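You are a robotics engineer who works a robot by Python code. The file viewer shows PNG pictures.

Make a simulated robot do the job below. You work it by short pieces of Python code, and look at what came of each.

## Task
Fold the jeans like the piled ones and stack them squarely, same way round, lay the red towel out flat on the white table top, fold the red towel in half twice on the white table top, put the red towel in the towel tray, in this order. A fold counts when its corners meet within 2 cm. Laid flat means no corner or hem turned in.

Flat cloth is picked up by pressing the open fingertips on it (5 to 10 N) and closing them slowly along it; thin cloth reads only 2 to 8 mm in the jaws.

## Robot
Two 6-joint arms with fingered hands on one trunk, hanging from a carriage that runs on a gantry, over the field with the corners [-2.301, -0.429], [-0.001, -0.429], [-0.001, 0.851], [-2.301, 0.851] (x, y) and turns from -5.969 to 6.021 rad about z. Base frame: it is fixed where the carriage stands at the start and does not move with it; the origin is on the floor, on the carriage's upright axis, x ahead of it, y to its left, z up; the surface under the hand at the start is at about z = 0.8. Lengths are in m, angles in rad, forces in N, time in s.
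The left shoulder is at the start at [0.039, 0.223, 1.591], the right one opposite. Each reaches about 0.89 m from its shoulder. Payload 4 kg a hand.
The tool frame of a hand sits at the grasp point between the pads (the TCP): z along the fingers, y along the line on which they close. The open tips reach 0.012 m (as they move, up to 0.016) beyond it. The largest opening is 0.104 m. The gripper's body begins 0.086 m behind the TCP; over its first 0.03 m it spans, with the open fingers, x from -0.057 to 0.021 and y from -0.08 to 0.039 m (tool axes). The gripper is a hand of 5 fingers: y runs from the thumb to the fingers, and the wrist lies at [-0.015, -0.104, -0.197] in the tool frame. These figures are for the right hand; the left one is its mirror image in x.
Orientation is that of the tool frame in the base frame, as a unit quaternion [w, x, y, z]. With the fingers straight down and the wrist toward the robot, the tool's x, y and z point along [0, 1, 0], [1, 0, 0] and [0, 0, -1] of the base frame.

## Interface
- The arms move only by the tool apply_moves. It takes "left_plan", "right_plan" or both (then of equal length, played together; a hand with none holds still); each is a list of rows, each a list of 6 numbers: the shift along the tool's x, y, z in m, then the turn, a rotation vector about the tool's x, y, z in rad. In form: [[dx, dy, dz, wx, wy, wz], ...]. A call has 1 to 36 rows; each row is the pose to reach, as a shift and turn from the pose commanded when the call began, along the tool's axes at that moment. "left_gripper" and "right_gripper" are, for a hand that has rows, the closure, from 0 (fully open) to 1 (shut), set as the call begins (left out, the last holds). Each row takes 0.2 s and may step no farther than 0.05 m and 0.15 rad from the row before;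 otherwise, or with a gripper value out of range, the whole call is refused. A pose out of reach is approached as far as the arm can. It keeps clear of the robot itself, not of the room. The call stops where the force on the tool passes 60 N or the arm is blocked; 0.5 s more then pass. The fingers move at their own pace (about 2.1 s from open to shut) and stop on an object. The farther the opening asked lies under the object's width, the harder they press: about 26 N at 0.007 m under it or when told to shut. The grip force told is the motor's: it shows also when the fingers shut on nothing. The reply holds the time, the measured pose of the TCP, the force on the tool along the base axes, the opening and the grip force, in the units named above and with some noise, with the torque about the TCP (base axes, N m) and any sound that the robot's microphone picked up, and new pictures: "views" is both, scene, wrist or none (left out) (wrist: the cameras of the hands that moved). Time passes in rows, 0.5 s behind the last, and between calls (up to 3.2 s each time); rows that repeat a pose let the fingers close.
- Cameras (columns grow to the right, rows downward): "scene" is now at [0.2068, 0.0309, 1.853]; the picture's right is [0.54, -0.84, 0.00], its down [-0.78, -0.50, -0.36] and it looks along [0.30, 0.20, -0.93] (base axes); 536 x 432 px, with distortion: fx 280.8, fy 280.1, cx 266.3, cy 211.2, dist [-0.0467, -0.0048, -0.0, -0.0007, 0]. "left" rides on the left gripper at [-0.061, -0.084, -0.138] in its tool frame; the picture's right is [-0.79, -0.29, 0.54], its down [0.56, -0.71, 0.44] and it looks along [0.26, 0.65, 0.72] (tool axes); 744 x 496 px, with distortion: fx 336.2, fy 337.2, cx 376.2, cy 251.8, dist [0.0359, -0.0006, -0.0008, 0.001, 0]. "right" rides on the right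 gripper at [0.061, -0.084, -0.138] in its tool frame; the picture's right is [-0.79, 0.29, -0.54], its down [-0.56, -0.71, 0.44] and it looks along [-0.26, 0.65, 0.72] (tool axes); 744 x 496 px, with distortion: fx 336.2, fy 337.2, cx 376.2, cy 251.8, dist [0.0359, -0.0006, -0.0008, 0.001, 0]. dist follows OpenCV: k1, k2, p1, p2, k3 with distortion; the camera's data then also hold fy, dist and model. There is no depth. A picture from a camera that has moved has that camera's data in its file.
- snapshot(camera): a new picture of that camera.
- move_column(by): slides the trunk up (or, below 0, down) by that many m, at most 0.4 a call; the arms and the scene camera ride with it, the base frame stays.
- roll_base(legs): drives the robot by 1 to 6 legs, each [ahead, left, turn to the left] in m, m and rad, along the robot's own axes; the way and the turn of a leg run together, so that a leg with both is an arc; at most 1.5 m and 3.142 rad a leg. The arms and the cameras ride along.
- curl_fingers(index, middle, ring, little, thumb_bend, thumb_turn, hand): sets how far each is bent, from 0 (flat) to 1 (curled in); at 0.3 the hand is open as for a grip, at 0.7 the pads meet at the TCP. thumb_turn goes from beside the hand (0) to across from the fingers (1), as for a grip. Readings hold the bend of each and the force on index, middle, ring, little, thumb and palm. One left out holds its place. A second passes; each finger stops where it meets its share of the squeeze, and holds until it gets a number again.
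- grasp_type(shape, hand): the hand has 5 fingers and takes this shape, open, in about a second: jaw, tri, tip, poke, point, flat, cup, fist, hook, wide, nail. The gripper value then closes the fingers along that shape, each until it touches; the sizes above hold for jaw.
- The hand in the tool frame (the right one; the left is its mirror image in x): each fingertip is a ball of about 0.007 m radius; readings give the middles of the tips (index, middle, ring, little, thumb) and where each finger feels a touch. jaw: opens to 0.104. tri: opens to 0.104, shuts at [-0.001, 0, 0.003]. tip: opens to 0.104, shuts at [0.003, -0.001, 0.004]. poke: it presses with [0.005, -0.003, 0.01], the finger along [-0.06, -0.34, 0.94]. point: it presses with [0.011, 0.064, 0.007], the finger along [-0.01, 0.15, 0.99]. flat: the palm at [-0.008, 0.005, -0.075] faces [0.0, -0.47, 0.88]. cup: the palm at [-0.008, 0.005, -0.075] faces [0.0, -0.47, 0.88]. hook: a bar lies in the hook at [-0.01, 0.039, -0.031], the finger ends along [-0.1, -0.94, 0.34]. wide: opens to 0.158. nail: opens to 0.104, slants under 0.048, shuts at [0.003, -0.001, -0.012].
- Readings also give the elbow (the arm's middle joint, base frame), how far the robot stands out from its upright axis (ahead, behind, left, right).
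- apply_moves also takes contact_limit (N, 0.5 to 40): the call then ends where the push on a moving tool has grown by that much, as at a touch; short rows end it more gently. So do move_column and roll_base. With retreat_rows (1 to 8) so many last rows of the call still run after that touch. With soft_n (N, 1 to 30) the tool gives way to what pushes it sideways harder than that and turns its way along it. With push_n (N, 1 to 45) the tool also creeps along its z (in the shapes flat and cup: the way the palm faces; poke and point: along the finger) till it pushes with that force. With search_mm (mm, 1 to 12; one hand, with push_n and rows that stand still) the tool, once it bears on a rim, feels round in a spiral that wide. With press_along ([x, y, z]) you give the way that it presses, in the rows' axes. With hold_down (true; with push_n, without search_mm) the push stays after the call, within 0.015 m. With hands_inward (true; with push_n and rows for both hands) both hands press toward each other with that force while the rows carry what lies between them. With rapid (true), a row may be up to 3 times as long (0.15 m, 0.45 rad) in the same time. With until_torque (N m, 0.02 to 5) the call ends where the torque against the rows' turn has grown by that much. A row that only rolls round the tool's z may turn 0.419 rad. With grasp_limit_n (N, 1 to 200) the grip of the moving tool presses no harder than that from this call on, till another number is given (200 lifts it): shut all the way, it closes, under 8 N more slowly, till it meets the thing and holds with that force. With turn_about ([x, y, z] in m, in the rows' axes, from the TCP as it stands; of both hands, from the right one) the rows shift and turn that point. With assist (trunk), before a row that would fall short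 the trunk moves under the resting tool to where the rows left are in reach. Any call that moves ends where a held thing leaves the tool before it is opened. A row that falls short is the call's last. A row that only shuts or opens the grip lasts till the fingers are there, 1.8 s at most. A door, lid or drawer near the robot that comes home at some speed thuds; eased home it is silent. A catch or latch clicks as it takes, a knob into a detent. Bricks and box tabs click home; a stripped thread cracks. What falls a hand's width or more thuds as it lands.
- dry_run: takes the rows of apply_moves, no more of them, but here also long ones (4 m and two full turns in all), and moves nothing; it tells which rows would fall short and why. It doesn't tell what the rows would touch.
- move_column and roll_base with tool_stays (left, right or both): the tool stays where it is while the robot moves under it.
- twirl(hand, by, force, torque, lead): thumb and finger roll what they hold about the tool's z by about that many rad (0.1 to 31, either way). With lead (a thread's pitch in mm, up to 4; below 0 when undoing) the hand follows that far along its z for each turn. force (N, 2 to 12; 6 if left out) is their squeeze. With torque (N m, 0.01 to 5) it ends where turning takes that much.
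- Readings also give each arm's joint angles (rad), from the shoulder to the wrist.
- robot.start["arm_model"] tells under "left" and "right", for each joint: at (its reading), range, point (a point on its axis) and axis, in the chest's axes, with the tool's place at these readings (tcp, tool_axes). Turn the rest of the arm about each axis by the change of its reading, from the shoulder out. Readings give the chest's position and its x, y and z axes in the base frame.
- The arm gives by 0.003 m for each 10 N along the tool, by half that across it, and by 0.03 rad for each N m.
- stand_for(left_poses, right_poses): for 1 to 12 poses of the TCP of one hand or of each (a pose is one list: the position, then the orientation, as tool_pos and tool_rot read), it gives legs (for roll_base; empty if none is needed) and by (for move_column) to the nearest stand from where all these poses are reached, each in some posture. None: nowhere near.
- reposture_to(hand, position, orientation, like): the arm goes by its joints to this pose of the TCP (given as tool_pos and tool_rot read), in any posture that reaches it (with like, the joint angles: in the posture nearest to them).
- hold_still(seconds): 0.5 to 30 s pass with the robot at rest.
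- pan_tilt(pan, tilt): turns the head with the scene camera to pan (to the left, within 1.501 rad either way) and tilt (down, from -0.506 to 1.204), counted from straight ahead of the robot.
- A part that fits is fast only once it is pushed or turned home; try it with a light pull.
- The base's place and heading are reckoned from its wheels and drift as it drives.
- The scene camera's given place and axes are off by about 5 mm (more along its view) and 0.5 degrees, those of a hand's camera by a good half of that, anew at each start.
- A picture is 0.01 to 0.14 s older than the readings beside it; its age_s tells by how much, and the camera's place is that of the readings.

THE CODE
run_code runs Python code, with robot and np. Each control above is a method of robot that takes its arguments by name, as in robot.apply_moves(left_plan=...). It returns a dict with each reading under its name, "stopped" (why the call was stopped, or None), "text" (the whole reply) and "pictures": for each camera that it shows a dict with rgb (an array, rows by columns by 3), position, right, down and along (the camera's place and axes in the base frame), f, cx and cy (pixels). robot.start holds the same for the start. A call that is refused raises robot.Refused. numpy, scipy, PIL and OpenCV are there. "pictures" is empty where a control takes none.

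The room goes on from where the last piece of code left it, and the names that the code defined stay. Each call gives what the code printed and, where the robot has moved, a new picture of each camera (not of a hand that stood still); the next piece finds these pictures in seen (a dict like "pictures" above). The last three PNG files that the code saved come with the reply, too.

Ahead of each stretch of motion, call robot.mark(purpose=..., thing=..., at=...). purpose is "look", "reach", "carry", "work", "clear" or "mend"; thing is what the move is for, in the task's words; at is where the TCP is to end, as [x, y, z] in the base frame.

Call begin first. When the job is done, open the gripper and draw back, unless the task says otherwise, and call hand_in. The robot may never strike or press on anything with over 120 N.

Request:
begin()

```text
The code runs in /workdir/runs/start0.
t: 0.0
left_tool_pos: [0.265, 0.3642, 1.0888]
left_tool_rot: [0.0, 0.708, 0.707, 0.001]
left_wrist_force: [0.3, 0.2, 0.1]
left_wrist_torque: [0.0, 0.01, 0.01]
left_gripper_width: 0.1036
left_gripper_force: 0.1
left_shape: jaw
left_bend: [0.3, 0.3, 0.3, 0.3, 0.3, 0.98]
left_finger forces: [0.0, 0.0, 0.0, 0.1, 0.0, 0.0]
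left_fingertips: [[-0.0114, 0.0586, 0.0036], [0.0095, 0.0593, 0.0043], [0.0311, 0.0593, -0.0001], [0.0546, 0.0549, -0.0174], [-0.0003, -0.0592, 0.0017]]
left_joint angles: [-0.785, 0.564, 0.0, 2.199, 0.11, -0.749, 0.478]
left_elbow: [-0.1464, 0.4062, 1.3632]
right_tool_pos: [0.621, 0.0264, 1.0256]
right_tool_rot: [0.0, 0.707, 0.708, 0.0]
right_wrist_force: [0.0, -0.8, 0.9]
right_wrist_torque: [0.01, -0.01, 0.02]
right_gripper_width: 0.1038
right_gripper_force: 0.0
right_shape: jaw
right_bend: [0.3, 0.3, 0.3, 0.3, 0.3, 0.98]
right_finger forces: [0.0, 0.0, 0.1, 0.1, 0.1, 0.0]
right_fingertips: [[0.0112, 0.0575, 0.0036], [-0.01, 0.0591, 0.0041], [-0.0308, 0.0589, 0.0004], [-0.0547, 0.0551, -0.018], [-0.0006, -0.0592, 0.0023]]
right_joint angles: [0.607, -0.298, 0.0, 0.698, 2.676, 0.712, -2.791]
right_elbow: [0.2491, -0.1215, 1.3404]
trunk travel left (down, up): [-0.764, 0.036]
robot x, y, heading: [-0.0005, -0.0009, -0.002]
stands out: [0.699, 0.22, 0.481, 0.292]
chest position: [-0.0012, -0.0005, 1.5912]
chest axes: [[1.0, 0.0, 0.0], [0.0, 1.0, 0.0], [0.0, 0.0, 1.0]]
head pan, tilt: [0.571, 1.201]
at 0 s; pictures: scene, right, left
```

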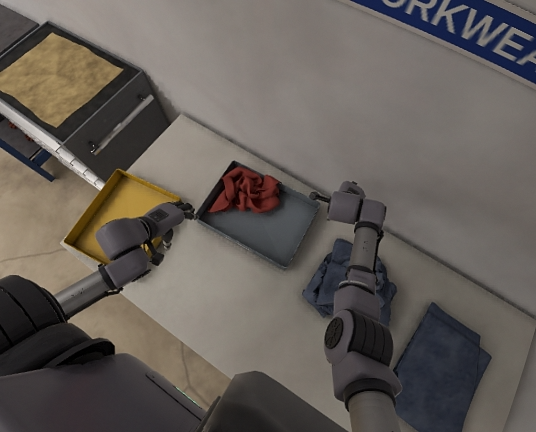

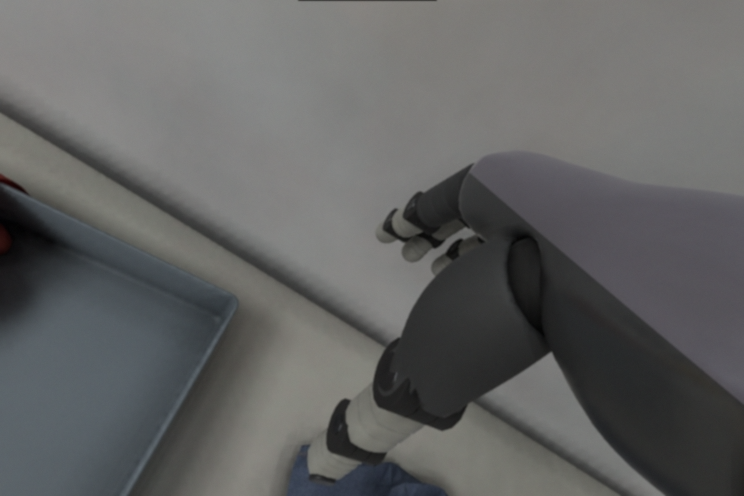

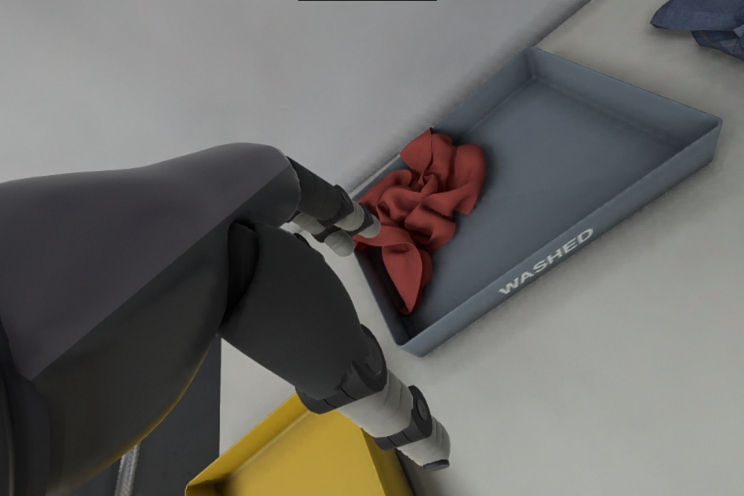

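```python
import numpy as np, cv2, json
from PIL import Image
print(robot.start.keys())
for k,v in robot.start.items():
    if k not in ('pictures','text'): print(k, v)
for c,p in robot.start['pictures'].items():
    print(c,{k:(v if k!='rgb' else v.shape) for k,v in p.items()})
im=Image.fromarray(robot.start['pictures']['scene']['rgb']); im.resize((1608,1296),Image.LANCZOS).save('s0.png')
print([m for m in dir(robot) if not m.startswith('_')])
```

```text
dict_keys(['stopped', 'text', 't', 'left_tool_pos', 'left_tool_rot', 'left_wrist_force', 'left_wrist_torque', 'left_gripper_width', 'left_gripper_force', 'left_shape', 'left_bend', 'left_finger forces', 'left_fingertips', 'left_joint angles', 'left_elbow', 'right_tool_pos', 'right_tool_rot', 'right_wrist_force', 'right_wrist_torque', 'right_gripper_width', 'right_gripper_force', 'right_shape', 'right_bend', 'right_finger forces', 'right_fingertips', 'right_joint angles', 'right_elbow', 'trunk travel left (down, up)', 'robot x, y, heading', 'stands out', 'chest position', 'chest axes', 'head pan, tilt', 'pictures', 'arm_model'])
stopped None
t 0.0
left_tool_pos [0.265, 0.3642, 1.0888]
left_tool_rot [0.0, 0.708, 0.707, 0.001]
left_wrist_force [0.3, 0.2, 0.1]
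left_wrist_torque [0.0, 0.01, 0.01]
left_gripper_width 0.1036
left_gripper_force 0.1
left_shape jaw
left_bend [0.3, 0.3, 0.3, 0.3, 0.3, 0.98]
left_finger forces [0.0, 0.0, 0.0, 0.1, 0.0, 0.0]
left_fingertips [[-0.0114, 0.0586, 0.0036], [0.0095, 0.0593, 0.0043], [0.0311, 0.0593, -0.0001], [0.0546, 0.0549, -0.0174], [-0.0003, -0.0592, 0.0017]]
left_joint angles [-0.785, 0.564, 0.0, 2.199, 0.11, -0.749, 0.478]
left_elbow [-0.1464, 0.4062, 1.3632]
right_tool_pos [0.621, 0.0264, 1.0256]
right_tool_rot [0.0, 0.707, 0.708, 0.0]
right_wrist_force [0.0, -0.8, 0.9]
right_wrist_torque [0.01, -0.01, 0.02]
right_gripper_width 0.1038
right_gripper_force 0.0
right_shape jaw
right_bend [0.3, 0.3, 0.3, 0.3, 0.3, 0.98]
right_finger forces [0.0, 0.0, 0.1, 0.1, 0.1, 0.0]
right_fingertips [[0.0112, 0.0575, 0.0036], [-0.01, 0.0591, 0.0041], [-0.0308, 0.0589, 0.0004], [-0.0547, 0.0551, -0.018], [-0.0006, -0.0592, 0.0023]]
right_joint angles [0.607, -0.298, 0.0, 0.698, 2.676, 0.712, -2.791]
right_elbow [0.2491, -0.1215, 1.3404]
trunk travel left (down, up) [-0.764, 0.036]
robot x, y, heading [-0.0005, -0.0009, -0.002]
stands out [0.699, 0.22, 0.481, 0.292]
chest position [-0.0012, -0.0005, 1.5912]
chest axes [[1.0, 0.0, 0.0], [0.0, 1.0, 0.0], [0.0, 0.0, 1.0]]
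head pan, tilt [0.571, 1.201]
arm_model {'left': {'at': [-0.7854, 0.56339, 0.0, 2.19877, 0.10926, -0.7491, 0.47874], 'range': [[-1.15192, 2.96706], [-0.40143, 2.56563], [0.0, 0.0], [0.03491, 2.51327], [-2.86234, 2.86234], [-2.00713, 2.00713], [-3.00197, 3.00197]], 'point': [[0.04, 0.1523, 0.0], [0.04, 0.223, 0.0], [-0.0217, 0.2781, -0.0617], [-0.1444, 0.4067, -0.2271], [-0.0552, 0.3888, -0.2762], [0.1618, 0.3785, -0.3053], [0.1949, 0.3785, -0.3492]], 'axis': [[0.0, -1.0, 0.0], [0.7071, 0.0, -0.7072], [0.0, 0.0, 0.0], [-0.3776, -0.8455, -0.3776], [-0.9234, 0.3137, 0.2211], [-0.3679, -0.8876, -0.2772], [-0.6018, 0.0, 0.7986]], 'slides': [False, False, False, False, False, False, False], 'tcp': [0.2663, 0.3635, -0.5025], 'tool_axes': [[0.0, 1.0, -0.0001], [1.0, 0.0, 0.0], [0.0, -0.0001, -1.0]]}, 'right': {'at': [0.60737, -0.2981, 0.0, 0.69743, 2.67594, 0.71227, -2.79008], 'range': [[-1.15192, 2.96706], [-0.40143, 2.56563], [0.0, 0.0], [0.03491, 2.51327], [-2.86234, 2.86234], [-2.00713, 2.00713], [-3.00197, 3.00197]], 'point': [[0.04, -0.1524, 0.0], [0.04, -0.223, 0.0], [0.0963, -0.1927, -0.081], [0.2526, -0.1219, -0.2528], [0.3376, -0.094, -0.3046], [0.519, 0.012, -0.367], [0.5521, 0.012, -0.4109]], 'axis': [[0.0, -1.0, 0.0], [-0.8212, 0.0, -0.5707], [0.0, 0.0, 0.0], [0.1676, -0.9559, -0.2411], [0.9455, 0.2251, -0.2352], [-0.275, 0.9388, -0.2073], [0.6019, 0.0, -0.7986]], 'slides': [False, False, False, False, False, False, False], 'tcp': [0.6234, 0.027, -0.5642], 'tool_axes': [[0.0, 1.0, 0.0], [1.0, 0.0, 0.0], [0.0, 0.0, -1.0]]}}
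scene {'position': array([0.2068, 0.0309, 1.853 ]), 'right': array([ 0.5409, -0.8411,  0.    ]), 'down': array([-0.784 , -0.5041, -0.3624]), 'along': array([ 0.3048,  0.196 , -0.932 ]), 'f': 280.8, 'cx': 266.3, 'cy': 211.2, 'fy': 280.1, 'dist': array([-0.0467, -0.0048, -0.    , -0.0007,  0.    ]), 'model': 'radial', 'age_s': 0.122, 'rgb': (432, 536, 3)}
right {'position': array([0.539 , 0.0872, 1.164 ]), 'right': array([ 0.2887, -0.7889,  0.5424]), 'down': array([-0.7061, -0.5581, -0.4358]), 'along': array([ 0.6466, -0.2572, -0.7182]), 'f': 336.2, 'cx': 376.2, 'cy': 251.8, 'fy': 337.2, 'dist': array([ 0.0359, -0.0006, -0.0008,  0.001 ,  0.    ]), 'model': 'radial', 'age_s': 0.128, 'rgb': (496, 744, 3)}
left {'position': array([0.1796, 0.303 , 1.2268]), 'right': array([-0.2893, -0.7895, -0.5414]), 'down': array([-0.7059,  0.5579, -0.4364]), 'along': array([ 0.6466,  0.2559, -0.7186]), 'f': 336.2, 'cx': 376.2, 'cy': 251.8, 'fy': 337.2, 'dist': array([ 0.0359, -0.0006, -0.0008,  0.001 ,  0.    ]), 'model': 'radial', 'age_s': 0.109, 'rgb': (496, 744, 3)}
['Refused', 'start']
at 0 s; pictures: s0.png
```

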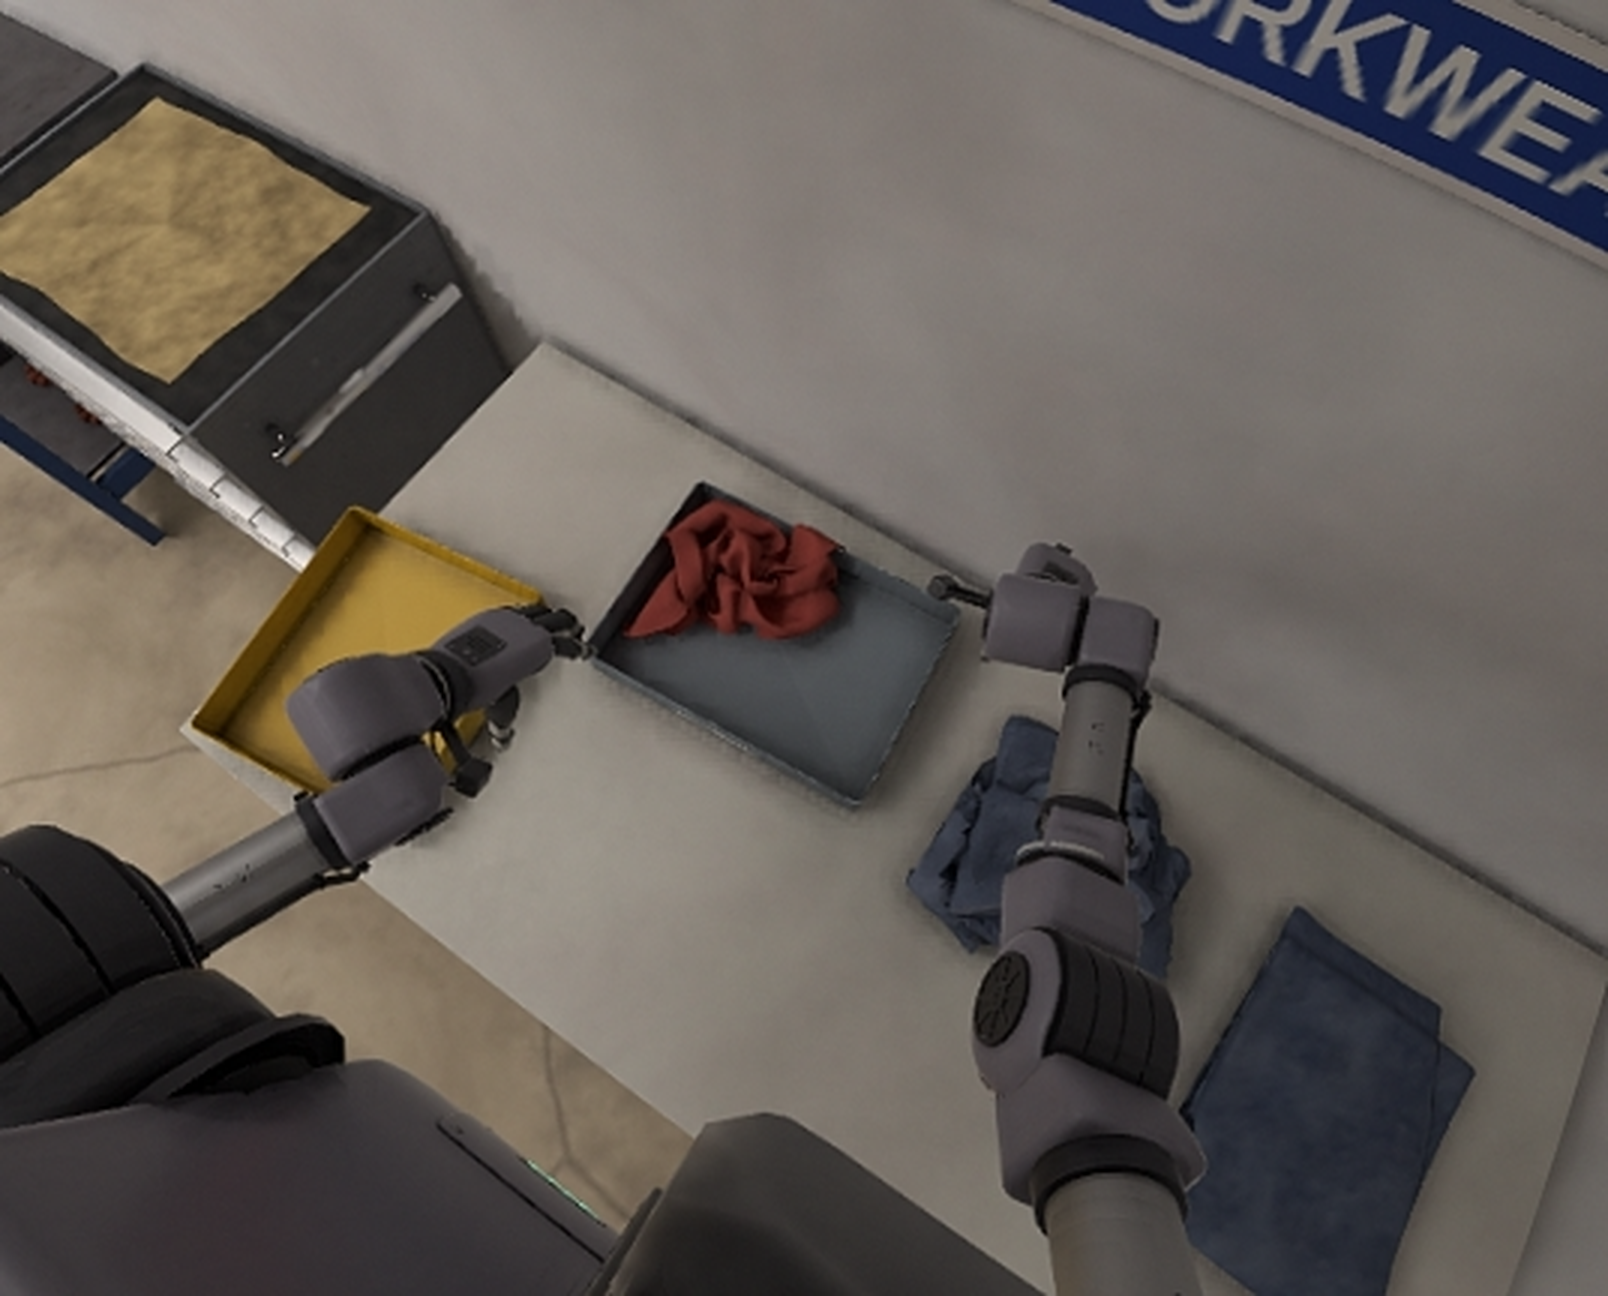

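```python
from scipy.spatial.transform import Rotation as Rot, Slerp
from PIL import ImageDraw
def ray(p,u,v):
    K=np.array([[p['f'],0,p['cx']],[0,p.get('fy',p['f']),p['cy']],[0,0,1.]])
    n=cv2.undistortPoints(np.array([[[u,v]]],float),K,np.array(p['dist'],float))[0,0]
    d=n[0]*np.array(p['right'])+n[1]*np.array(p['down'])+np.array(p['along'])
    return d/np.linalg.norm(d)
def px2w(p,u,v,z=0.8):
    d=ray(p,u,v); o=np.array(p['position']); return o+d*(z-o[2])/d[2]
def w2px(p,P):
    P=np.asarray(P,float); Q=P-np.array(p['position'])
    z=Q@np.array(p['along']); x=Q@np.array(p['right'])/z; y=Q@np.array(p['down'])/z
    k1,k2,p1,p2,k3=p['dist']; r2=x*x+y*y; s=1+k1*r2+k2*r2**2+k3*r2**3
    xd=x*s+2*p1*x*y+p2*(r2+2*x*x); yd=y*s+p1*(r2+2*y*y)+2*p2*x*y
    u=p['f']*xd+p['cx']; v=p.get('fy',p['f'])*yd+p['cy']
    bad=(z<=0.01)|(r2>3.0)
    return np.stack([np.where(bad,-1e4,u),np.where(bad,-1e4,v)],-1)
def tri(obs):
    A=np.zeros((3,3));b=np.zeros(3)
    for p,u,v in obs:
        d=ray(p,u,v);M=np.eye(3)-np.outer(d,d);A+=M;b+=M@np.array(p['position'])
    X=np.linalg.solve(A,b)
    return X,[float(np.linalg.norm(np.cross(X-np.array(p['position']),ray(p,u,v)))) for p,u,v in obs]
def ortho(p,fn,xr=(-0.1,0.9),yr=(-0.9,0.9),z=0.8,res=0.001,grid=0.1,gain=1.0,marks=()):
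    xs=np.arange(xr[1],xr[0],-res); ys=np.arange(yr[1],yr[0],-res)
    X,Y=np.meshgrid(xs,ys,indexing='ij')
    uv=w2px(p,np.stack([X,Y,np.full_like(X,z)],-1)).astype(np.float32)
    im=cv2.remap(p['rgb'],uv[...,0],uv[...,1],cv2.INTER_CUBIC)
    im=np.clip(im.astype(float)*gain,0,255).astype(np.uint8)
    I=Image.fromarray(im); d=ImageDraw.Draw(I,'RGBA')
    if grid:
        for gx in np.arange(np.ceil(xr[0]/grid-1e-6)*grid,xr[1]+1e-6,grid):
            r=(xr[1]-gx)/res; d.line([(0,r),(I.width,r)],fill=(255,255,0,60)); d.text((2,r+1),'%.2f'%gx,fill=(255,255,0,255))
        for gy in np.arange(np.ceil(yr[0]/grid-1e-6)*grid,yr[1]+1e-6,grid):
            c=(yr[1]-gy)/res; d.line([(c,0),(c,I.height)],fill=(255,255,0,60)); d.text((c+2,2),'%.2f'%gy,fill=(255,255,0,255))
    for m in marks:
        r=(xr[1]-m[0])/res;c=(yr[1]-m[1])/res; d.ellipse([c-4,r-4,c+4,r+4],outline=(0,255,0,255))
    if fn: I.save(fn)
    return I
def big(p,fn,s=3,box=None,gain=1.0):
    a=np.clip(p['rgb'].astype(float)*gain,0,255).astype(np.uint8)
    I=Image.fromarray(a)
    if box: I=I.crop(box)
    I.resize((int(I.width*s),int(I.height*s)),Image.BICUBIC).save(fn)
S0=robot.start['pictures']
ortho(S0['scene'],'o0.png',res=0.0012,gain=1.3)
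```

```text
at 0 s; pictures: o0.png
```

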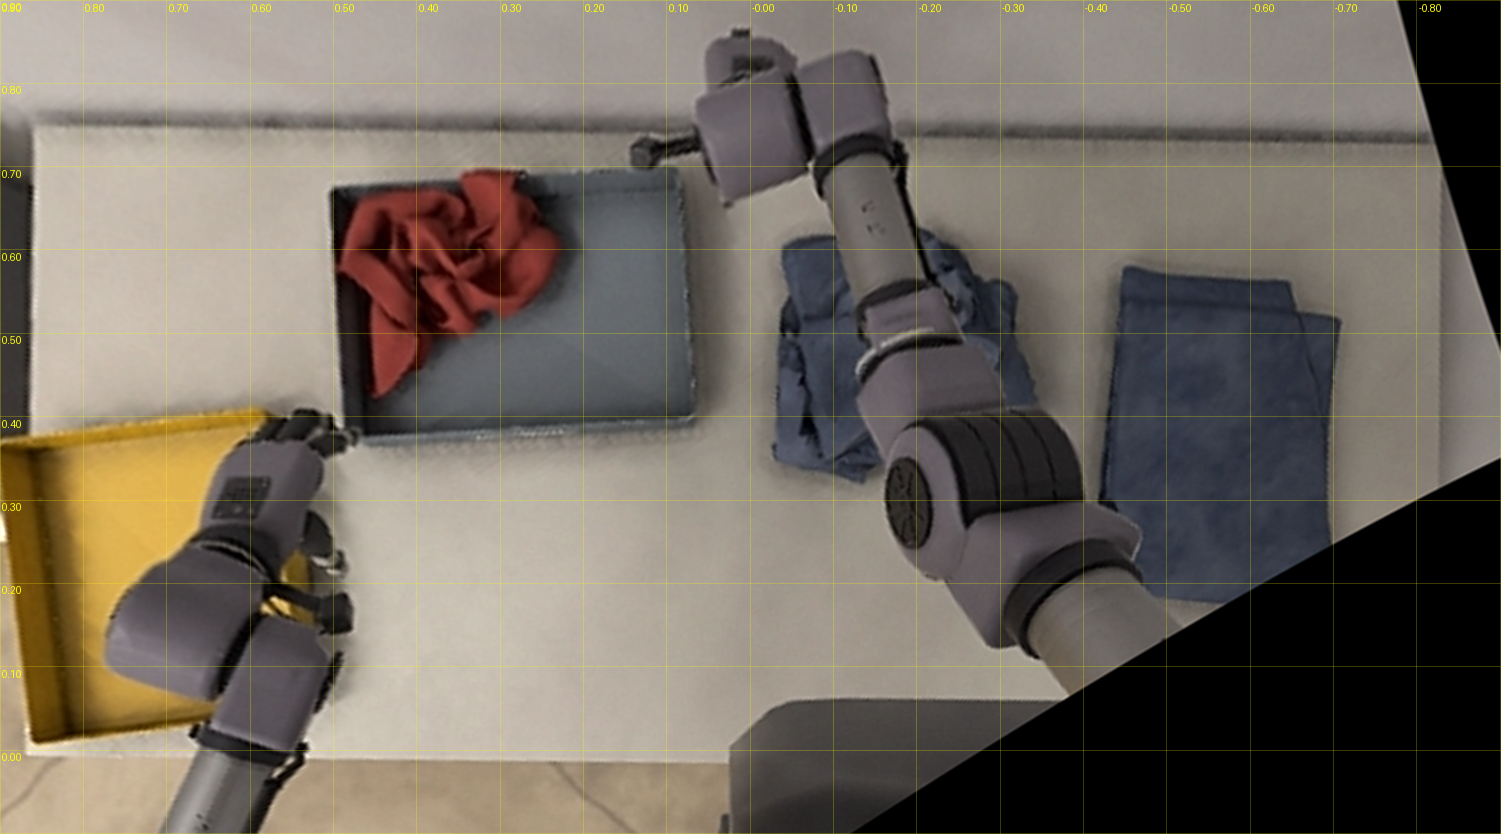

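```python
robot.mark(purpose="look",thing="jeans and the pile",at=[0.621,0.026,1.026])
r=robot.pan_tilt(pan=-0.55,tilt=1.2)
p=r['pictures']['scene']; S1=p
print({k:v for k,v in p.items() if k!='rgb'})
big(p,'s1.png',3,gain=1.3)
ortho(p,'o1.png',res=0.0012,gain=1.3)
```

```text
{'position': array([ 0.2075, -0.0299,  1.853 ]), 'right': array([-0.5222, -0.8528,  0.    ]), 'down': array([-0.7948,  0.4867, -0.3624]), 'along': array([ 0.3091, -0.1893, -0.932 ]), 'f': 280.8, 'cx': 266.3, 'cy': 211.2, 'fy': 280.1, 'dist': array([-0.0467, -0.0048, -0.    , -0.0007,  0.    ]), 'model': 'radial', 'age_s': 0.106}
at 2 s; pictures: scene, s1.png, o1.png
```

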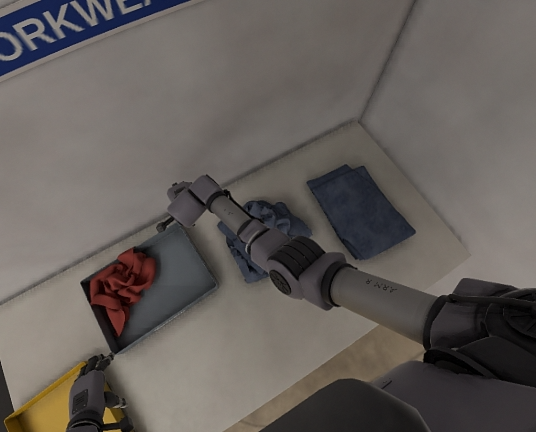

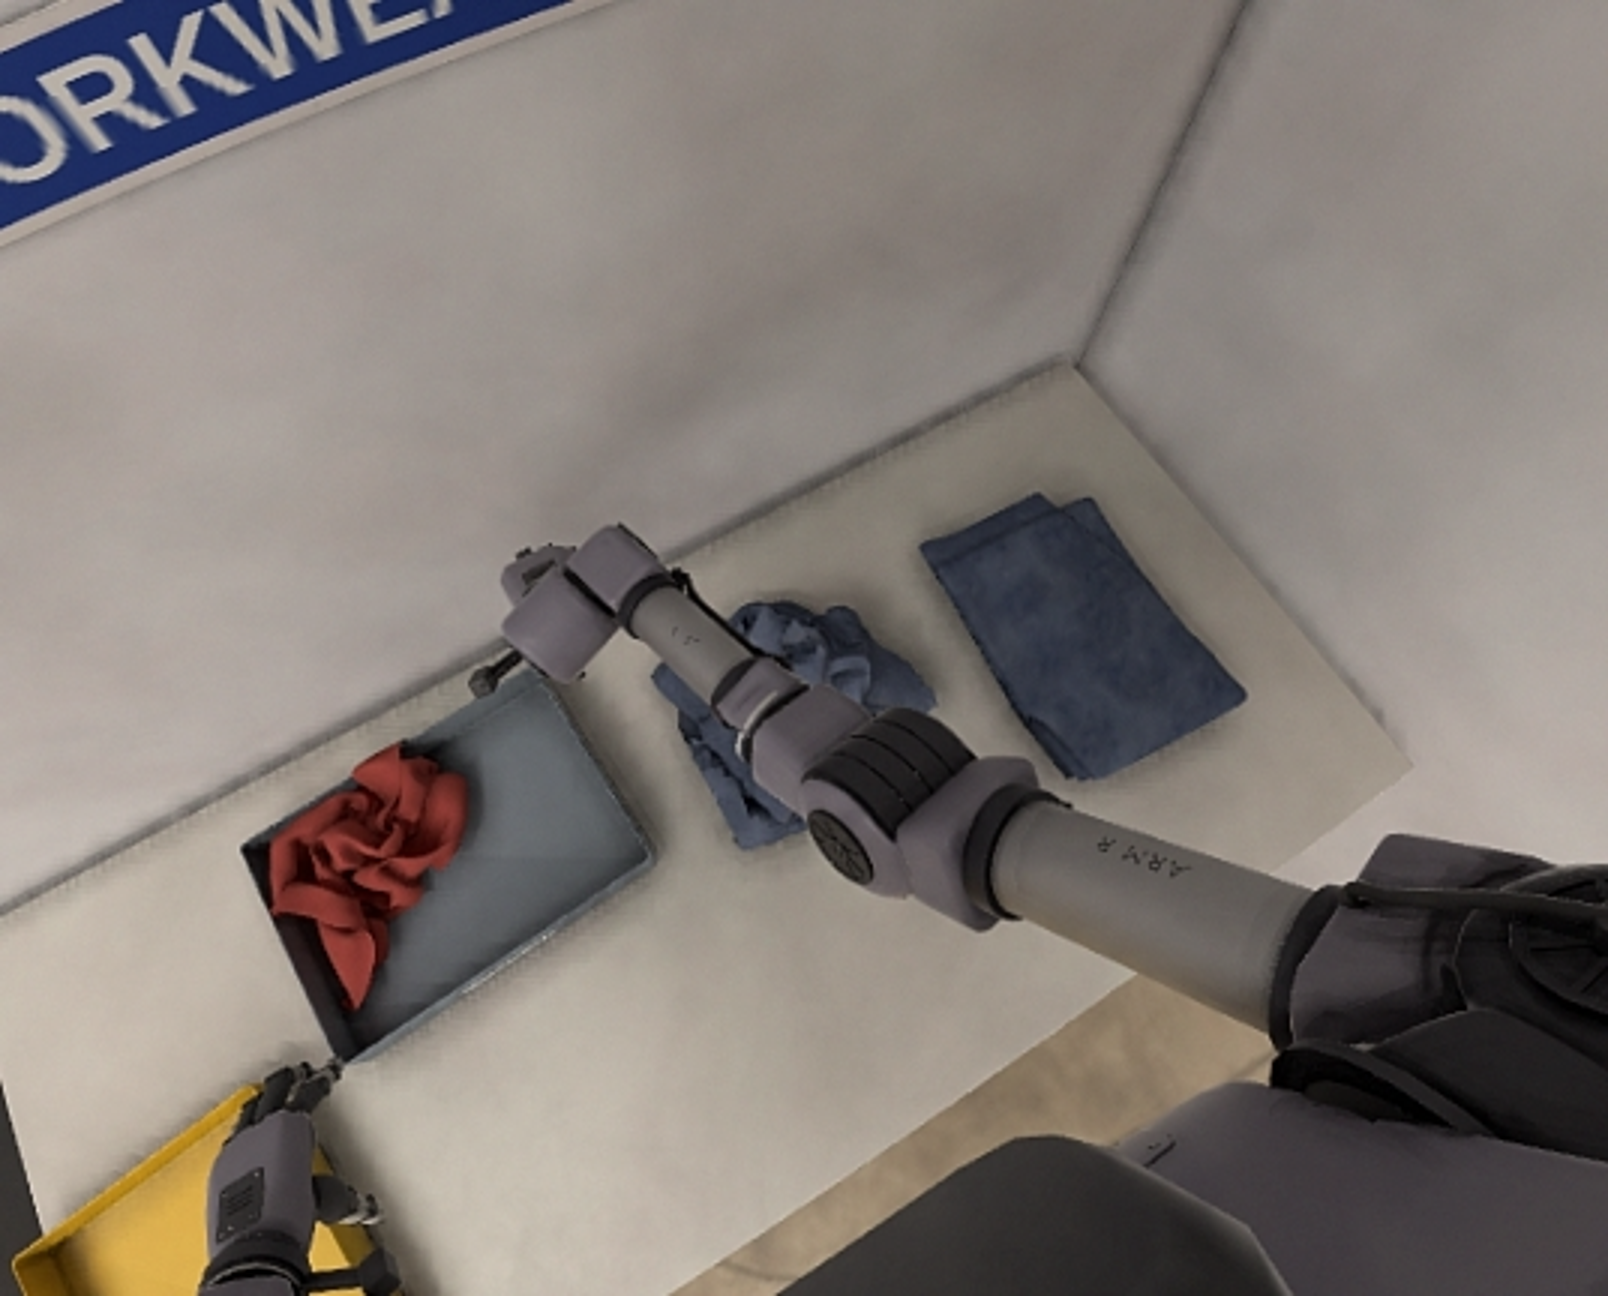

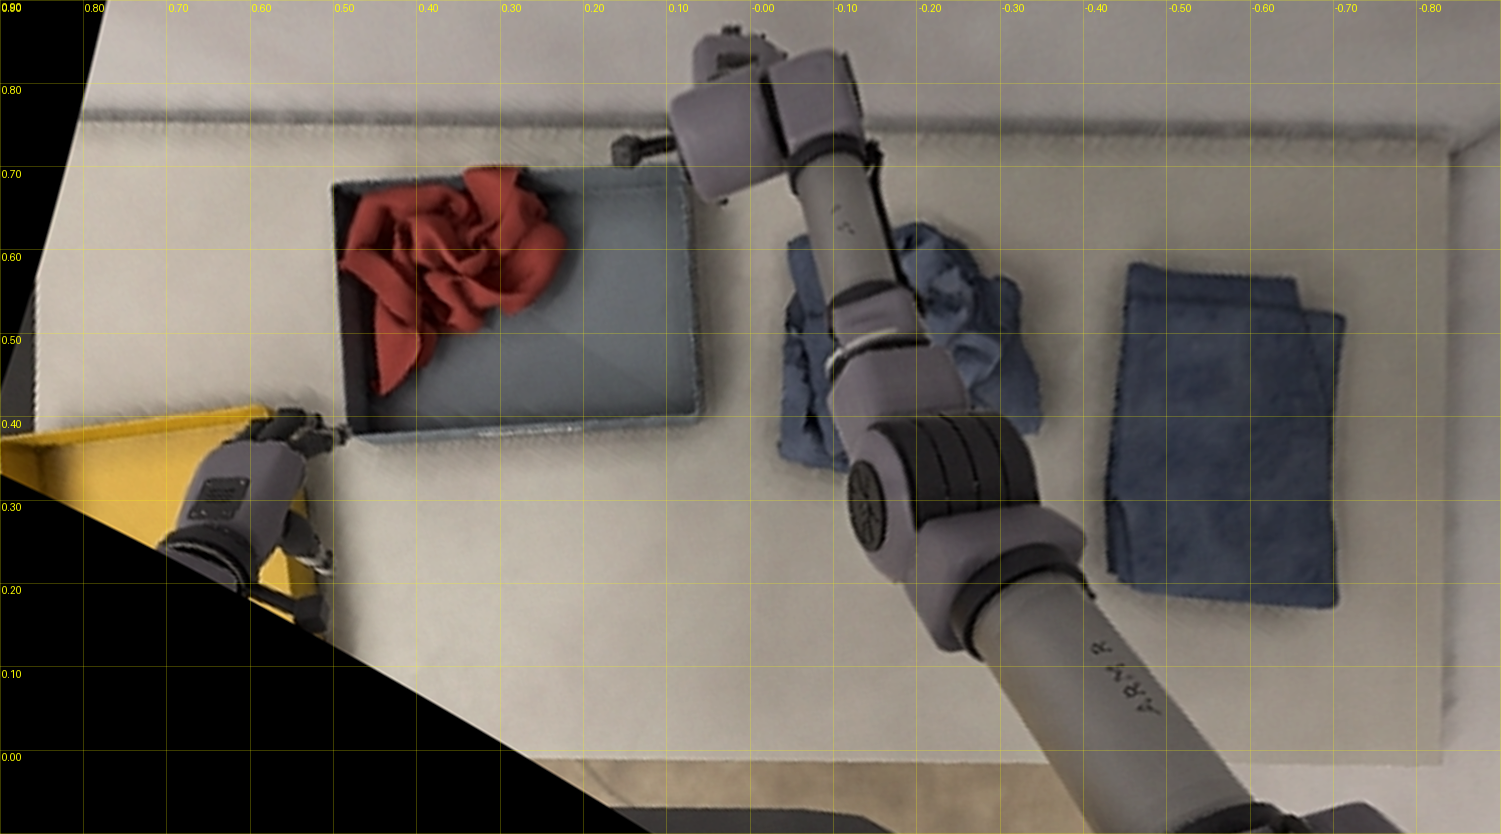

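```python
from scipy.optimize import least_squares
AM=robot.start['arm_model']
def q2R(q): return Rot.from_quat([q[1],q[2],q[3],q[0]]).as_matrix()
def R2q(R):
    q=Rot.from_matrix(R).as_quat(); return [float(q[3]),float(q[0]),float(q[1]),float(q[2])]
def rodr(a,t):
    a=np.asarray(a,float); n=np.linalg.norm(a)
    if n<1e-6: return np.eye(3)
    a=a/n; K=np.array([[0,-a[2],a[1]],[a[2],0,-a[0]],[-a[1],a[0],0]])
    return np.eye(3)+np.sin(t)*K+(1-np.cos(t))*K@K
def fk(h,q,pts=False):
    m=AM[h]; R=np.eye(3); t=np.zeros(3); P=[]
    for i in range(7):
        p=np.array(m['point'][i]); P.append(R@p+t)
        Ri=rodr(m['axis'][i],q[i]-m['at'][i])
        t=R@(p-Ri@p)+t; R=R@Ri
    pos=R@np.array(m['tcp'])+t; Rt=R@np.array(m['tool_axes']).T
    return (pos,Rt,P) if pts else (pos,Rt)
IDX=[0,1,3,4,5,6]
def ik(h,pos,R,q0,chest):
    cp,cR=chest
    pl=cR.T@(np.asarray(pos)-cp); Rl=cR.T@R
    rg=np.array(AM[h]['range'])[IDX]
    def f(x):
        q=np.zeros(7);q[IDX]=x; p,Rt=fk(h,q)
        return np.r_[p-pl,0.3*Rot.from_matrix(Rl.T@Rt).as_rotvec()]
    x0=np.clip(np.array(q0)[IDX],rg[:,0]+1e-4,rg[:,1]-1e-4)
    s=least_squares(f,x0,bounds=(rg[:,0],rg[:,1]),max_nfev=40,xtol=1e-6,ftol=1e-6)
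    q=np.zeros(7);q[IDX]=s.x
    return q,float(np.linalg.norm(s.fun))
def ikall(h,pos,R,chest,n=25,seed=0):
    rs=np.random.RandomState(seed); rg=np.array(AM[h]['range']); out=[]
    for i in range(n):
        q,e=ik(h,pos,R,rs.uniform(rg[:,0],rg[:,1]),chest)
        if e<1e-3 and all(np.abs(q-o).max()>0.05 for o in out): out.append(q)
    return out
ST={'r':r}
def chest(rr=None):
    rr=rr or ST['r']; return np.array(rr['chest position']),np.array(rr['chest axes']).T
R0=np.array([[0,1,0],[1,0,0],[0,0,-1.]]).T
def RT(yaw=0,pitch=0,roll=0):
    # yaw about base z (deg), pitch: fingers lean forward (away from wrist) , roll about tool y
    return Rot.from_euler('z',yaw,degrees=True).as_matrix()@Rot.from_euler('y',-pitch,degrees=True).as_matrix()@Rot.from_euler('x',roll,degrees=True).as_matrix()@R0
np.set_printoptions(precision=3,suppress=True,linewidth=160)
for h in('left','right'):
    p_,R_=fk(h,r[h+'_joint angles']); print(p_+chest()[0],r[h+'_tool_pos'])
    print(h,np.array(ikall(h,r[h+'_tool_pos'],R0,chest())))
for pos in ([0.25,-0.36,1.09],[0.3,-0.4,1.05],[0.3,-0.1,0.8],[0.45,-0.2,0.85],[0.1,-0.2,0.8],[0.55,-0.6,0.83]):
    print(pos); print(np.array(ikall('right',pos,R0,chest())))
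print(r['text'])
```

```text
[0.265 0.363 1.089] [0.265, 0.3642, 1.0888]
left [[-0.788  0.571  0.     2.197  0.109 -0.745  0.486]]
[0.622 0.026 1.027] [0.621, 0.0264, 1.0256]
right [[ 0.603 -0.298  0.     0.7    2.675  0.71  -2.79 ]]
[0.25, -0.36, 1.09]
[[-0.839  0.561  0.     2.219  0.069 -0.722  0.508]]
[0.3, -0.4, 1.05]
[[-0.624  0.996  0.     1.829 -2.585  0.49  -2.669]
 [-0.636  0.576  0.     1.996  0.248 -0.685  0.363]]
[0.3, -0.1, 0.8]
[[-0.133 -0.105  0.     0.691 -2.453 -0.118  2.382]
 [-0.16  -0.091  0.     0.95   2.725  0.156 -2.795]]
[0.45, -0.2, 0.85]
[[ 0.128  0.088  0.     0.76  -2.829  0.252  2.882]
 [ 0.129 -0.113  0.     0.733 -0.434 -0.235  0.368]]
[0.1, -0.2, 0.8]
[[-0.588  0.092  0.     1.178  2.692 -0.066 -2.606]]
[0.55, -0.6, 0.83]
[]
t: 1.8
left_tool_pos: [0.265, 0.3642, 1.0888]
left_tool_rot: [0.0, 0.708, 0.707, 0.001]
left_wrist_force: [0.8, -0.1, 0.4]
left_wrist_torque: [0.03, 0.04, -0.02]
left_gripper_width: 0.1036
left_gripper_force: 0.1
left_shape: jaw
left_bend: [0.3, 0.3, 0.3, 0.3, 0.3, 0.98]
left_finger forces: [0.0, 0.0, 0.0, 0.0, 0.1, 0.1]
left_fingertips: [[-0.0114, 0.0586, 0.0036], [0.0095, 0.0593, 0.0043], [0.0311, 0.0593, -0.0001], [0.0546, 0.0549, -0.0174], [-0.0003, -0.0592, 0.0017]]
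left_joint angles: [-0.785, 0.564, 0.0, 2.199, 0.11, -0.749, 0.478]
left_elbow: [-0.1464, 0.4062, 1.3632]
right_tool_pos: [0.621, 0.0264, 1.0256]
right_tool_rot: [0.0, 0.707, 0.708, 0.0]
right_wrist_force: [0.3, -1.1, 0.7]
right_wrist_torque: [0.02, 0.0, -0.01]
right_gripper_width: 0.1038
right_gripper_force: 0.0
right_shape: jaw
right_bend: [0.3, 0.3, 0.3, 0.3, 0.3, 0.98]
right_finger forces: [0.0, 0.0, 0.1, 0.1, 0.0, 0.0]
right_fingertips: [[0.0112, 0.0575, 0.0036], [-0.01, 0.0591, 0.0041], [-0.0308, 0.0589, 0.0004], [-0.0547, 0.0551, -0.018], [-0.0006, -0.0592, 0.0023]]
right_joint angles: [0.607, -0.298, 0.0, 0.698, 2.676, 0.712, -2.791]
right_elbow: [0.2491, -0.1215, 1.3404]
trunk travel left (down, up): [-0.764, 0.036]
robot x, y, heading: [-0.0005, -0.0009, -0.002]
stands out: [0.699, 0.22, 0.481, 0.292]
chest position: [-0.0012, -0.0005, 1.5912]
chest axes: [[1.0, 0.0, 0.0], [0.0, 1.0, 0.0], [0.0, 0.0, 1.0]]
head pan, tilt: [-0.55, 1.201]
at 2 s; pictures: none, as the robot has not moved
```

```python
import time
t0=time.time()
qref=np.array([-0.4,0.4,0,1.6,0.2,-0.6,0.3])
for cz in (1.45,1.35,1.25):
    ch=(np.array([0,0,cz]),np.eye(3))
    print('chest z',cz)
    for x in (0.7,0.6,0.5,0.4,0.3,0.2,0.1,0.0):
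        s='%.1f '%x
        for y in (0.2,0.1,0.0,-0.1,-0.2,-0.3,-0.4,-0.5,-0.6,-0.7):
            q,e=ik('right',[x,y,0.81],R0,qref,ch)
            s+=('%5.2f/%5.2f '%(q[4],q[5]) if e<2e-3 else '     --     ')
        print(s)
print(time.time()-t0)
big(S1,'a.png',10,box=(295,150,425,270),gain=2.2)
```

```text
chest z 1.45
0.7      --          --          --          --          --          --          --          --          --          --     
0.6      --          --          --     -0.69/-0.40 -0.24/-0.49  0.10/-0.52  0.57/-0.40      --          --          --     
0.5      --          --          --     -0.53/-0.59 -0.20/-0.66  0.08/-0.68  0.38/-0.66  0.75/-0.61      --          --     
0.4      --          --          --          --     -0.19/-0.67  0.08/-0.69  0.37/-0.64  0.73/-0.57  1.22/-0.59      --     
0.3      --          --          --          --     -0.17/-0.60  0.07/-0.61  0.33/-0.52  0.71/-0.41  1.37/-0.43      --     
0.2      --          --          --          --     -0.11/-0.45  0.04/-0.44  0.22/-0.33  0.63/-0.19  1.86/-0.24  2.17/-0.77 
0.1      --          --          --          --      0.03/-0.26 -0.02/-0.21      --      0.45/ 0.05      --      2.48/-0.89 
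0.0      --          --          --          --      0.48/-0.09      --          --      0.34/ 0.30  0.01/ 0.60      --     
chest z 1.35
0.7      --          --          --          --     -0.20/-0.57  0.09/-0.50      --          --          --          --     
0.6      --          --          --     -0.44/-0.84 -0.18/-0.91  0.07/-0.92  0.33/-0.89  0.59/-0.81      --          --     
0.5      --          --          --          --     -0.19/-1.00  0.08/-1.02  0.35/-0.95  0.64/-0.85  0.95/-0.81      --     
0.4      --          --          --          --     -0.19/-0.99  0.08/-1.00  0.35/-0.88  0.65/-0.70  1.07/-0.62  1.44/-0.78 
0.3      --          --          --          --     -0.16/-0.90  0.06/-0.89  0.25/-0.68  0.42/-0.40  1.03/-0.23  1.90/-0.51 
0.2      --          --          --          --     -0.05/-0.74  0.01/-0.67 -0.11/-0.40      --          --      2.85/-0.45 
0.1      --          --          --          --      0.16/-0.51      --          --          --          --      0.28/ 0.57 
0.0      --          --          --          --          --          --          --          --          --      0.27/ 0.77 
chest z 1.25
0.7      --          --          --     -0.37/-0.95 -0.15/-1.01  0.06/-1.02  0.27/-0.96      --          --          --     
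0.6      --          --          --     -0.43/-1.14 -0.18/-1.22  0.08/-1.24  0.33/-1.18  0.56/-1.09  0.76/-0.99      --     
0.5      --          --          --          --     -0.22/-1.31  0.09/-1.33  0.40/-1.21  0.69/-1.04  0.96/-0.94  1.11/-0.99 
0.4      --          --          --          --     -0.25/-1.31  0.11/-1.32  0.41/-1.05  0.63/-0.63  1.08/-0.39  1.56/-0.68 
0.3      --          --          --          --          --      0.08/-1.19      --          --          --          --     
0.2      --          --          --          --          --     -0.03/-0.88      --          --          --          --     
0.1      --          --          --          --          --          --          --          --          --          --     
0.0      --          --          --          --          --          --          --          --          --          --     
11.103822231292725
at 2 s; pictures: a.png
```

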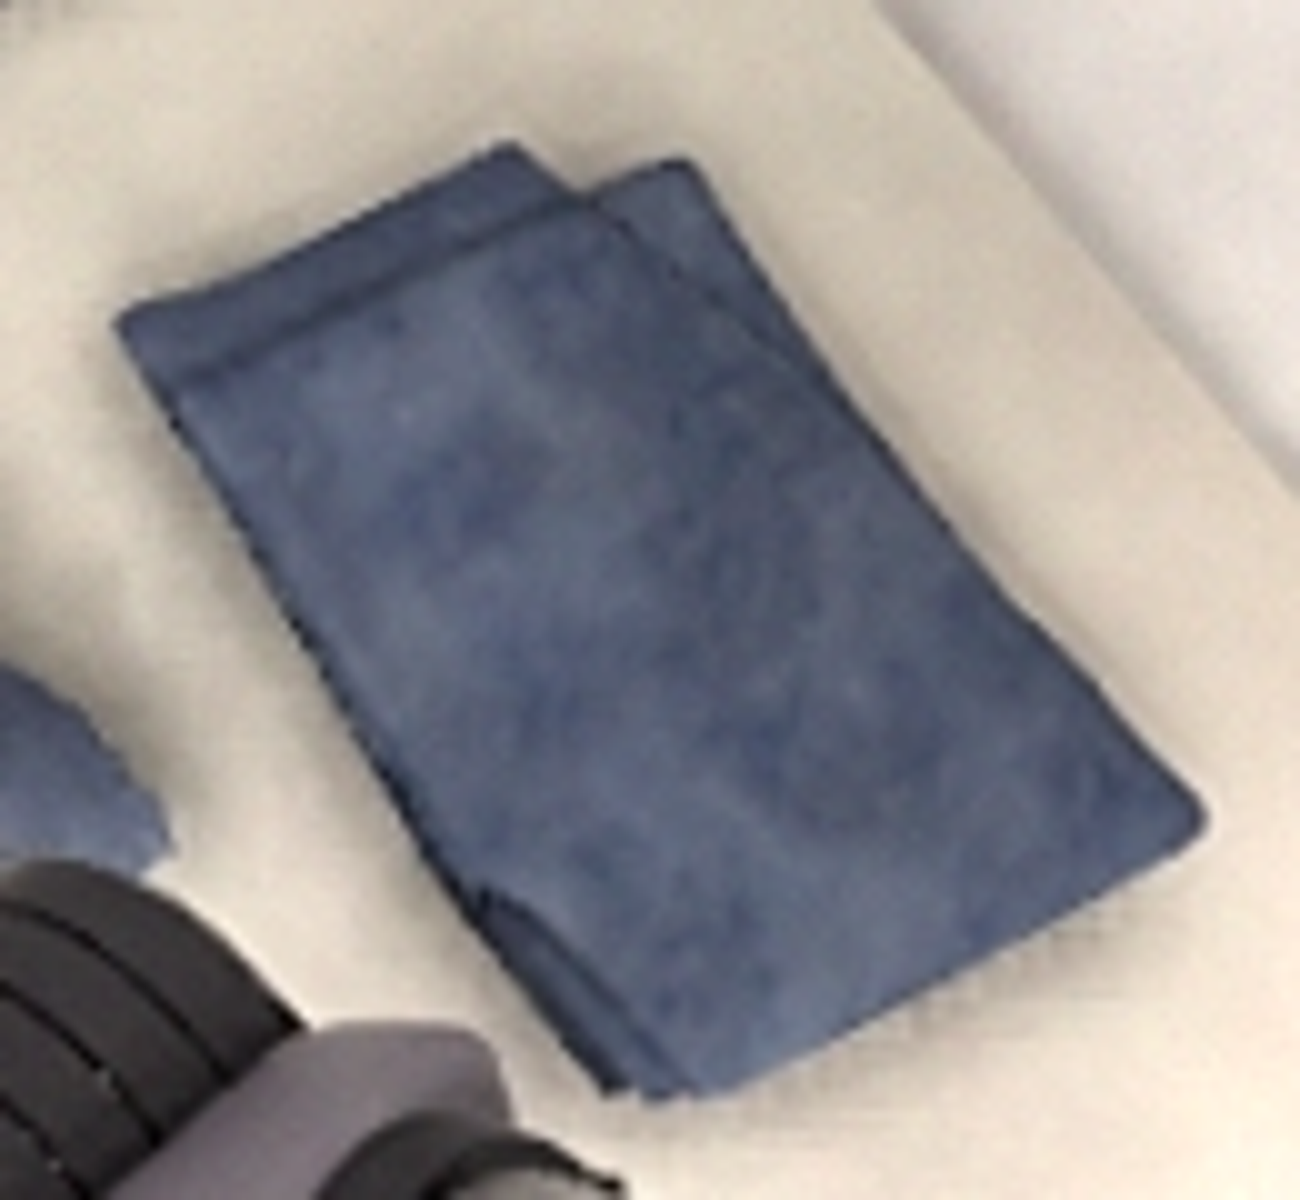

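```python
qa=np.array(r['right_joint angles'])
def camR(h,pos,R):
    s=1 if h=='right' else -1
    return dict(position=np.array(pos)+R@np.array([0.061*s,-0.084,-0.138]),right=R@np.array([-0.79,0.29*s,-0.54*s]),down=R@np.array([-0.56*s,-0.71,0.44]),along=R@np.array([-0.26*s,0.65,0.72]),f=336.2,fy=337.2,cx=376.2,cy=251.8,dist=[0.0359,-0.0006,-0.0008,0.001,0])
pile=np.array([[0.58,-0.45,0.83],[0.52,-0.71,0.83],[0.17,-0.70,0.83],[0.2,-0.44,0.83]])
for pos,yaw in (([0.25,-0.55,1.05],0),([0.22,-0.55,1.02],-25),([0.25,-0.5,1.05],-45),([0.25,-0.6,1.05],-30)):
    sol=ikall('right',pos,RT(yaw),chest(),n=15)
    print(pos,yaw,np.array(sol)); print(w2px(camR('right',pos,RT(yaw)),pile).T)
    for qb in sol:
        if qb[5]<0:
            print(np.array([fk('right',qa+(qb-qa)*s)[0]+chest()[0] for s in np.linspace(0,1,9)]).T)
```

```text
[0.25, -0.55, 1.05] 0 [[-0.928  1.061  0.     1.586 -0.203 -0.014  1.265]
 [-0.926  1.395  0.     1.567 -2.846 -0.004 -2.042]
 [-0.958  1.426  0.     1.692  2.862  0.121 -1.438]]
[[308.201 428.014 348.603  89.1  ]
 [147.981 270.328 550.828 389.016]]
[[ 0.622  0.59   0.534  0.472  0.415  0.365  0.322  0.283  0.25 ]
 [ 0.026 -0.153 -0.316 -0.442 -0.523 -0.565 -0.579 -0.573 -0.55 ]
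 [ 1.027  0.942  0.909  0.918  0.949  0.984  1.013  1.036  1.05 ]]
[[ 0.622  0.593  0.546  0.516  0.493  0.453  0.388  0.314  0.25 ]
 [ 0.026 -0.254 -0.463 -0.555 -0.559 -0.534 -0.522 -0.532 -0.55 ]
 [ 1.027  0.958  1.006  1.09   1.135  1.125  1.09   1.062  1.05 ]]
[0.22, -0.55, 1.02] -25 [[-0.88   0.86   0.     1.62  -0.321 -0.319  1.523]]
[[205.288 381.461 399.705  95.966]
 [ 76.252 180.659 435.598 415.179]]
[[ 0.622  0.602  0.557  0.498  0.432  0.363  0.298  0.248  0.22 ]
 [ 0.026 -0.129 -0.265 -0.366 -0.434 -0.48  -0.515 -0.541 -0.55 ]
 [ 1.027  0.953  0.919  0.914  0.923  0.937  0.957  0.986  1.02 ]]
[0.25, -0.5, 1.05] -45 [[-0.757  0.688  0.     1.901 -0.194 -0.861  1.455]]
[[131.453 341.209 423.154 190.607]
 [109.875 168.349 394.331 481.042]]
[[ 0.622  0.631  0.611  0.566  0.499  0.418  0.339  0.279  0.25 ]
 [ 0.026 -0.102 -0.203 -0.269 -0.313 -0.353 -0.402 -0.456 -0.5  ]
 [ 1.027  0.985  0.971  0.969  0.964  0.958  0.965  0.994  1.05 ]]
[0.25, -0.6, 1.05] -30 [[-0.897  1.042  0.     1.589 -0.222 -0.338  1.681]]
[[116.398 330.647 350.597 -24.193]
 [ 88.668 188.119 463.924 506.093]]
[[ 0.622  0.6    0.552  0.49   0.424  0.358  0.302  0.264  0.25 ]
 [ 0.026 -0.144 -0.295 -0.408 -0.485 -0.536 -0.573 -0.597 -0.6  ]
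 [ 1.027  0.949  0.916  0.917  0.933  0.956  0.984  1.017  1.05 ]]
at 2 s; pictures: none, as the robot has not moved
```

```python
pos=[0.22,-0.55,1.05]; R=RT(-25)
q,e=ik('right',pos,R,[-0.88,0.86,0,1.62,-0.32,-0.32,1.52],chest()); print(q,e)
robot.mark(purpose="look",thing="the piled jeans and the crumpled jeans",at=pos)
try:
    r=robot.reposture_to(hand='right',position=pos,orientation=R2q(R),like=[float(x) for x in q]); ST['r']=r
    print(r['text'])
except robot.Refused as ex: print('refused',ex)
```

```text
[-1.04   1.061  0.     1.672 -0.565 -0.346  1.982] 1.202736479219627e-08
t: 7.5
left_tool_pos: [0.2649, 0.3641, 1.0887]
left_tool_rot: [0.0, 0.708, 0.707, 0.001]
left_wrist_force: [0.9, -0.3, -1.0]
left_wrist_torque: [-0.04, -0.03, 0.0]
left_gripper_width: 0.1036
left_gripper_force: 0.0
left_shape: jaw
left_bend: [0.3, 0.3, 0.3, 0.3, 0.3, 0.98]
left_finger forces: [0.1, 0.1, 0.0, 0.1, 0.0, 0.1]
left_fingertips: [[-0.0114, 0.0586, 0.0036], [0.0095, 0.0593, 0.0043], [0.0311, 0.0593, -0.0001], [0.0546, 0.0549, -0.0174], [-0.0003, -0.0592, 0.0017]]
left_joint angles: [-0.785, 0.565, 0.0, 2.199, 0.11, -0.749, 0.48]
left_elbow: [-0.1464, 0.4062, 1.3632]
right_tool_pos: [0.2199, -0.5503, 1.0498]
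right_tool_rot: [0.0, 0.843, 0.538, -0.002]
right_wrist_force: [-0.5, 0.0, 0.1]
right_wrist_torque: [-0.01, 0.01, 0.0]
right_gripper_width: 0.1036
right_gripper_force: 0.0
right_shape: jaw
right_bend: [0.3, 0.3, 0.3, 0.3, 0.3, 0.98]
right_finger forces: [0.1, 0.0, 0.1, 0.0, 0.1, 0.0]
right_fingertips: [[0.0112, 0.0575, 0.0036], [-0.01, 0.0591, 0.0041], [-0.0308, 0.0589, 0.0004], [-0.0547, 0.0551, -0.018], [-0.0006, -0.0592, 0.0023]]
right_joint angles: [-1.044, 1.068, 0.0, 1.676, -0.555, -0.351, 1.977]
right_elbow: [-0.0893, -0.5245, 1.48]
trunk travel left (down, up): [-0.764, 0.036]
robot x, y, heading: [-0.0005, -0.0009, -0.002]
stands out: [0.342, 0.22, 0.482, 0.633]
chest position: [-0.0012, -0.0005, 1.5908]
chest axes: [[1.0, 0.0, 0.0], [0.0, 1.0, 0.0], [0.0, 0.0, 1.0]]
head pan, tilt: [-0.55, 1.201]
at 8 s; pictures: scene, right
```

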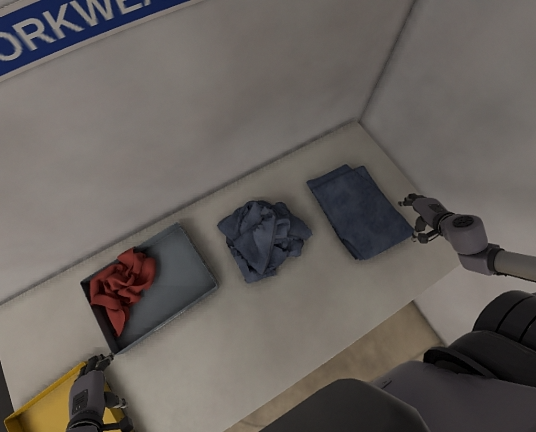

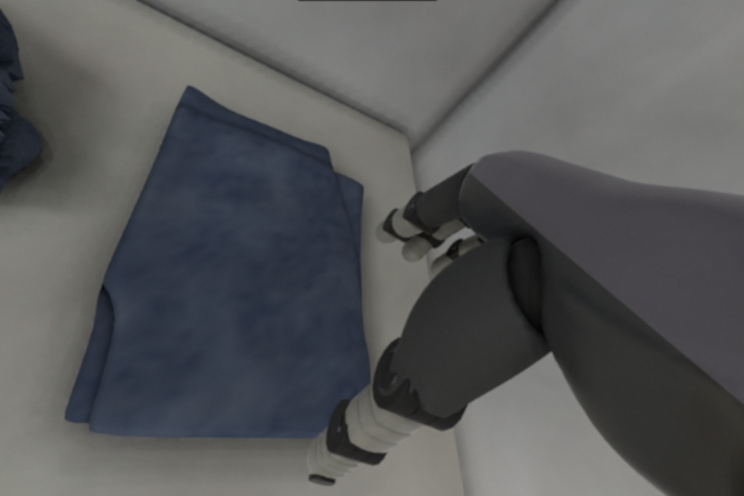

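```python
S2=seen['scene']; H2=seen['right']
big(H2,'a.png',3.2,box=(40,60,420,470),gain=2.2)
big(S2,'b.png',11,box=(210,190,320,290),gain=2.2)
ortho(H2,'c.png',xr=(0.1,0.65),yr=(-0.8,-0.3),z=0.82,res=0.0005,grid=0.05,gain=2.0)
```

```text
at 8 s; pictures: a.png, b.png, c.png
```

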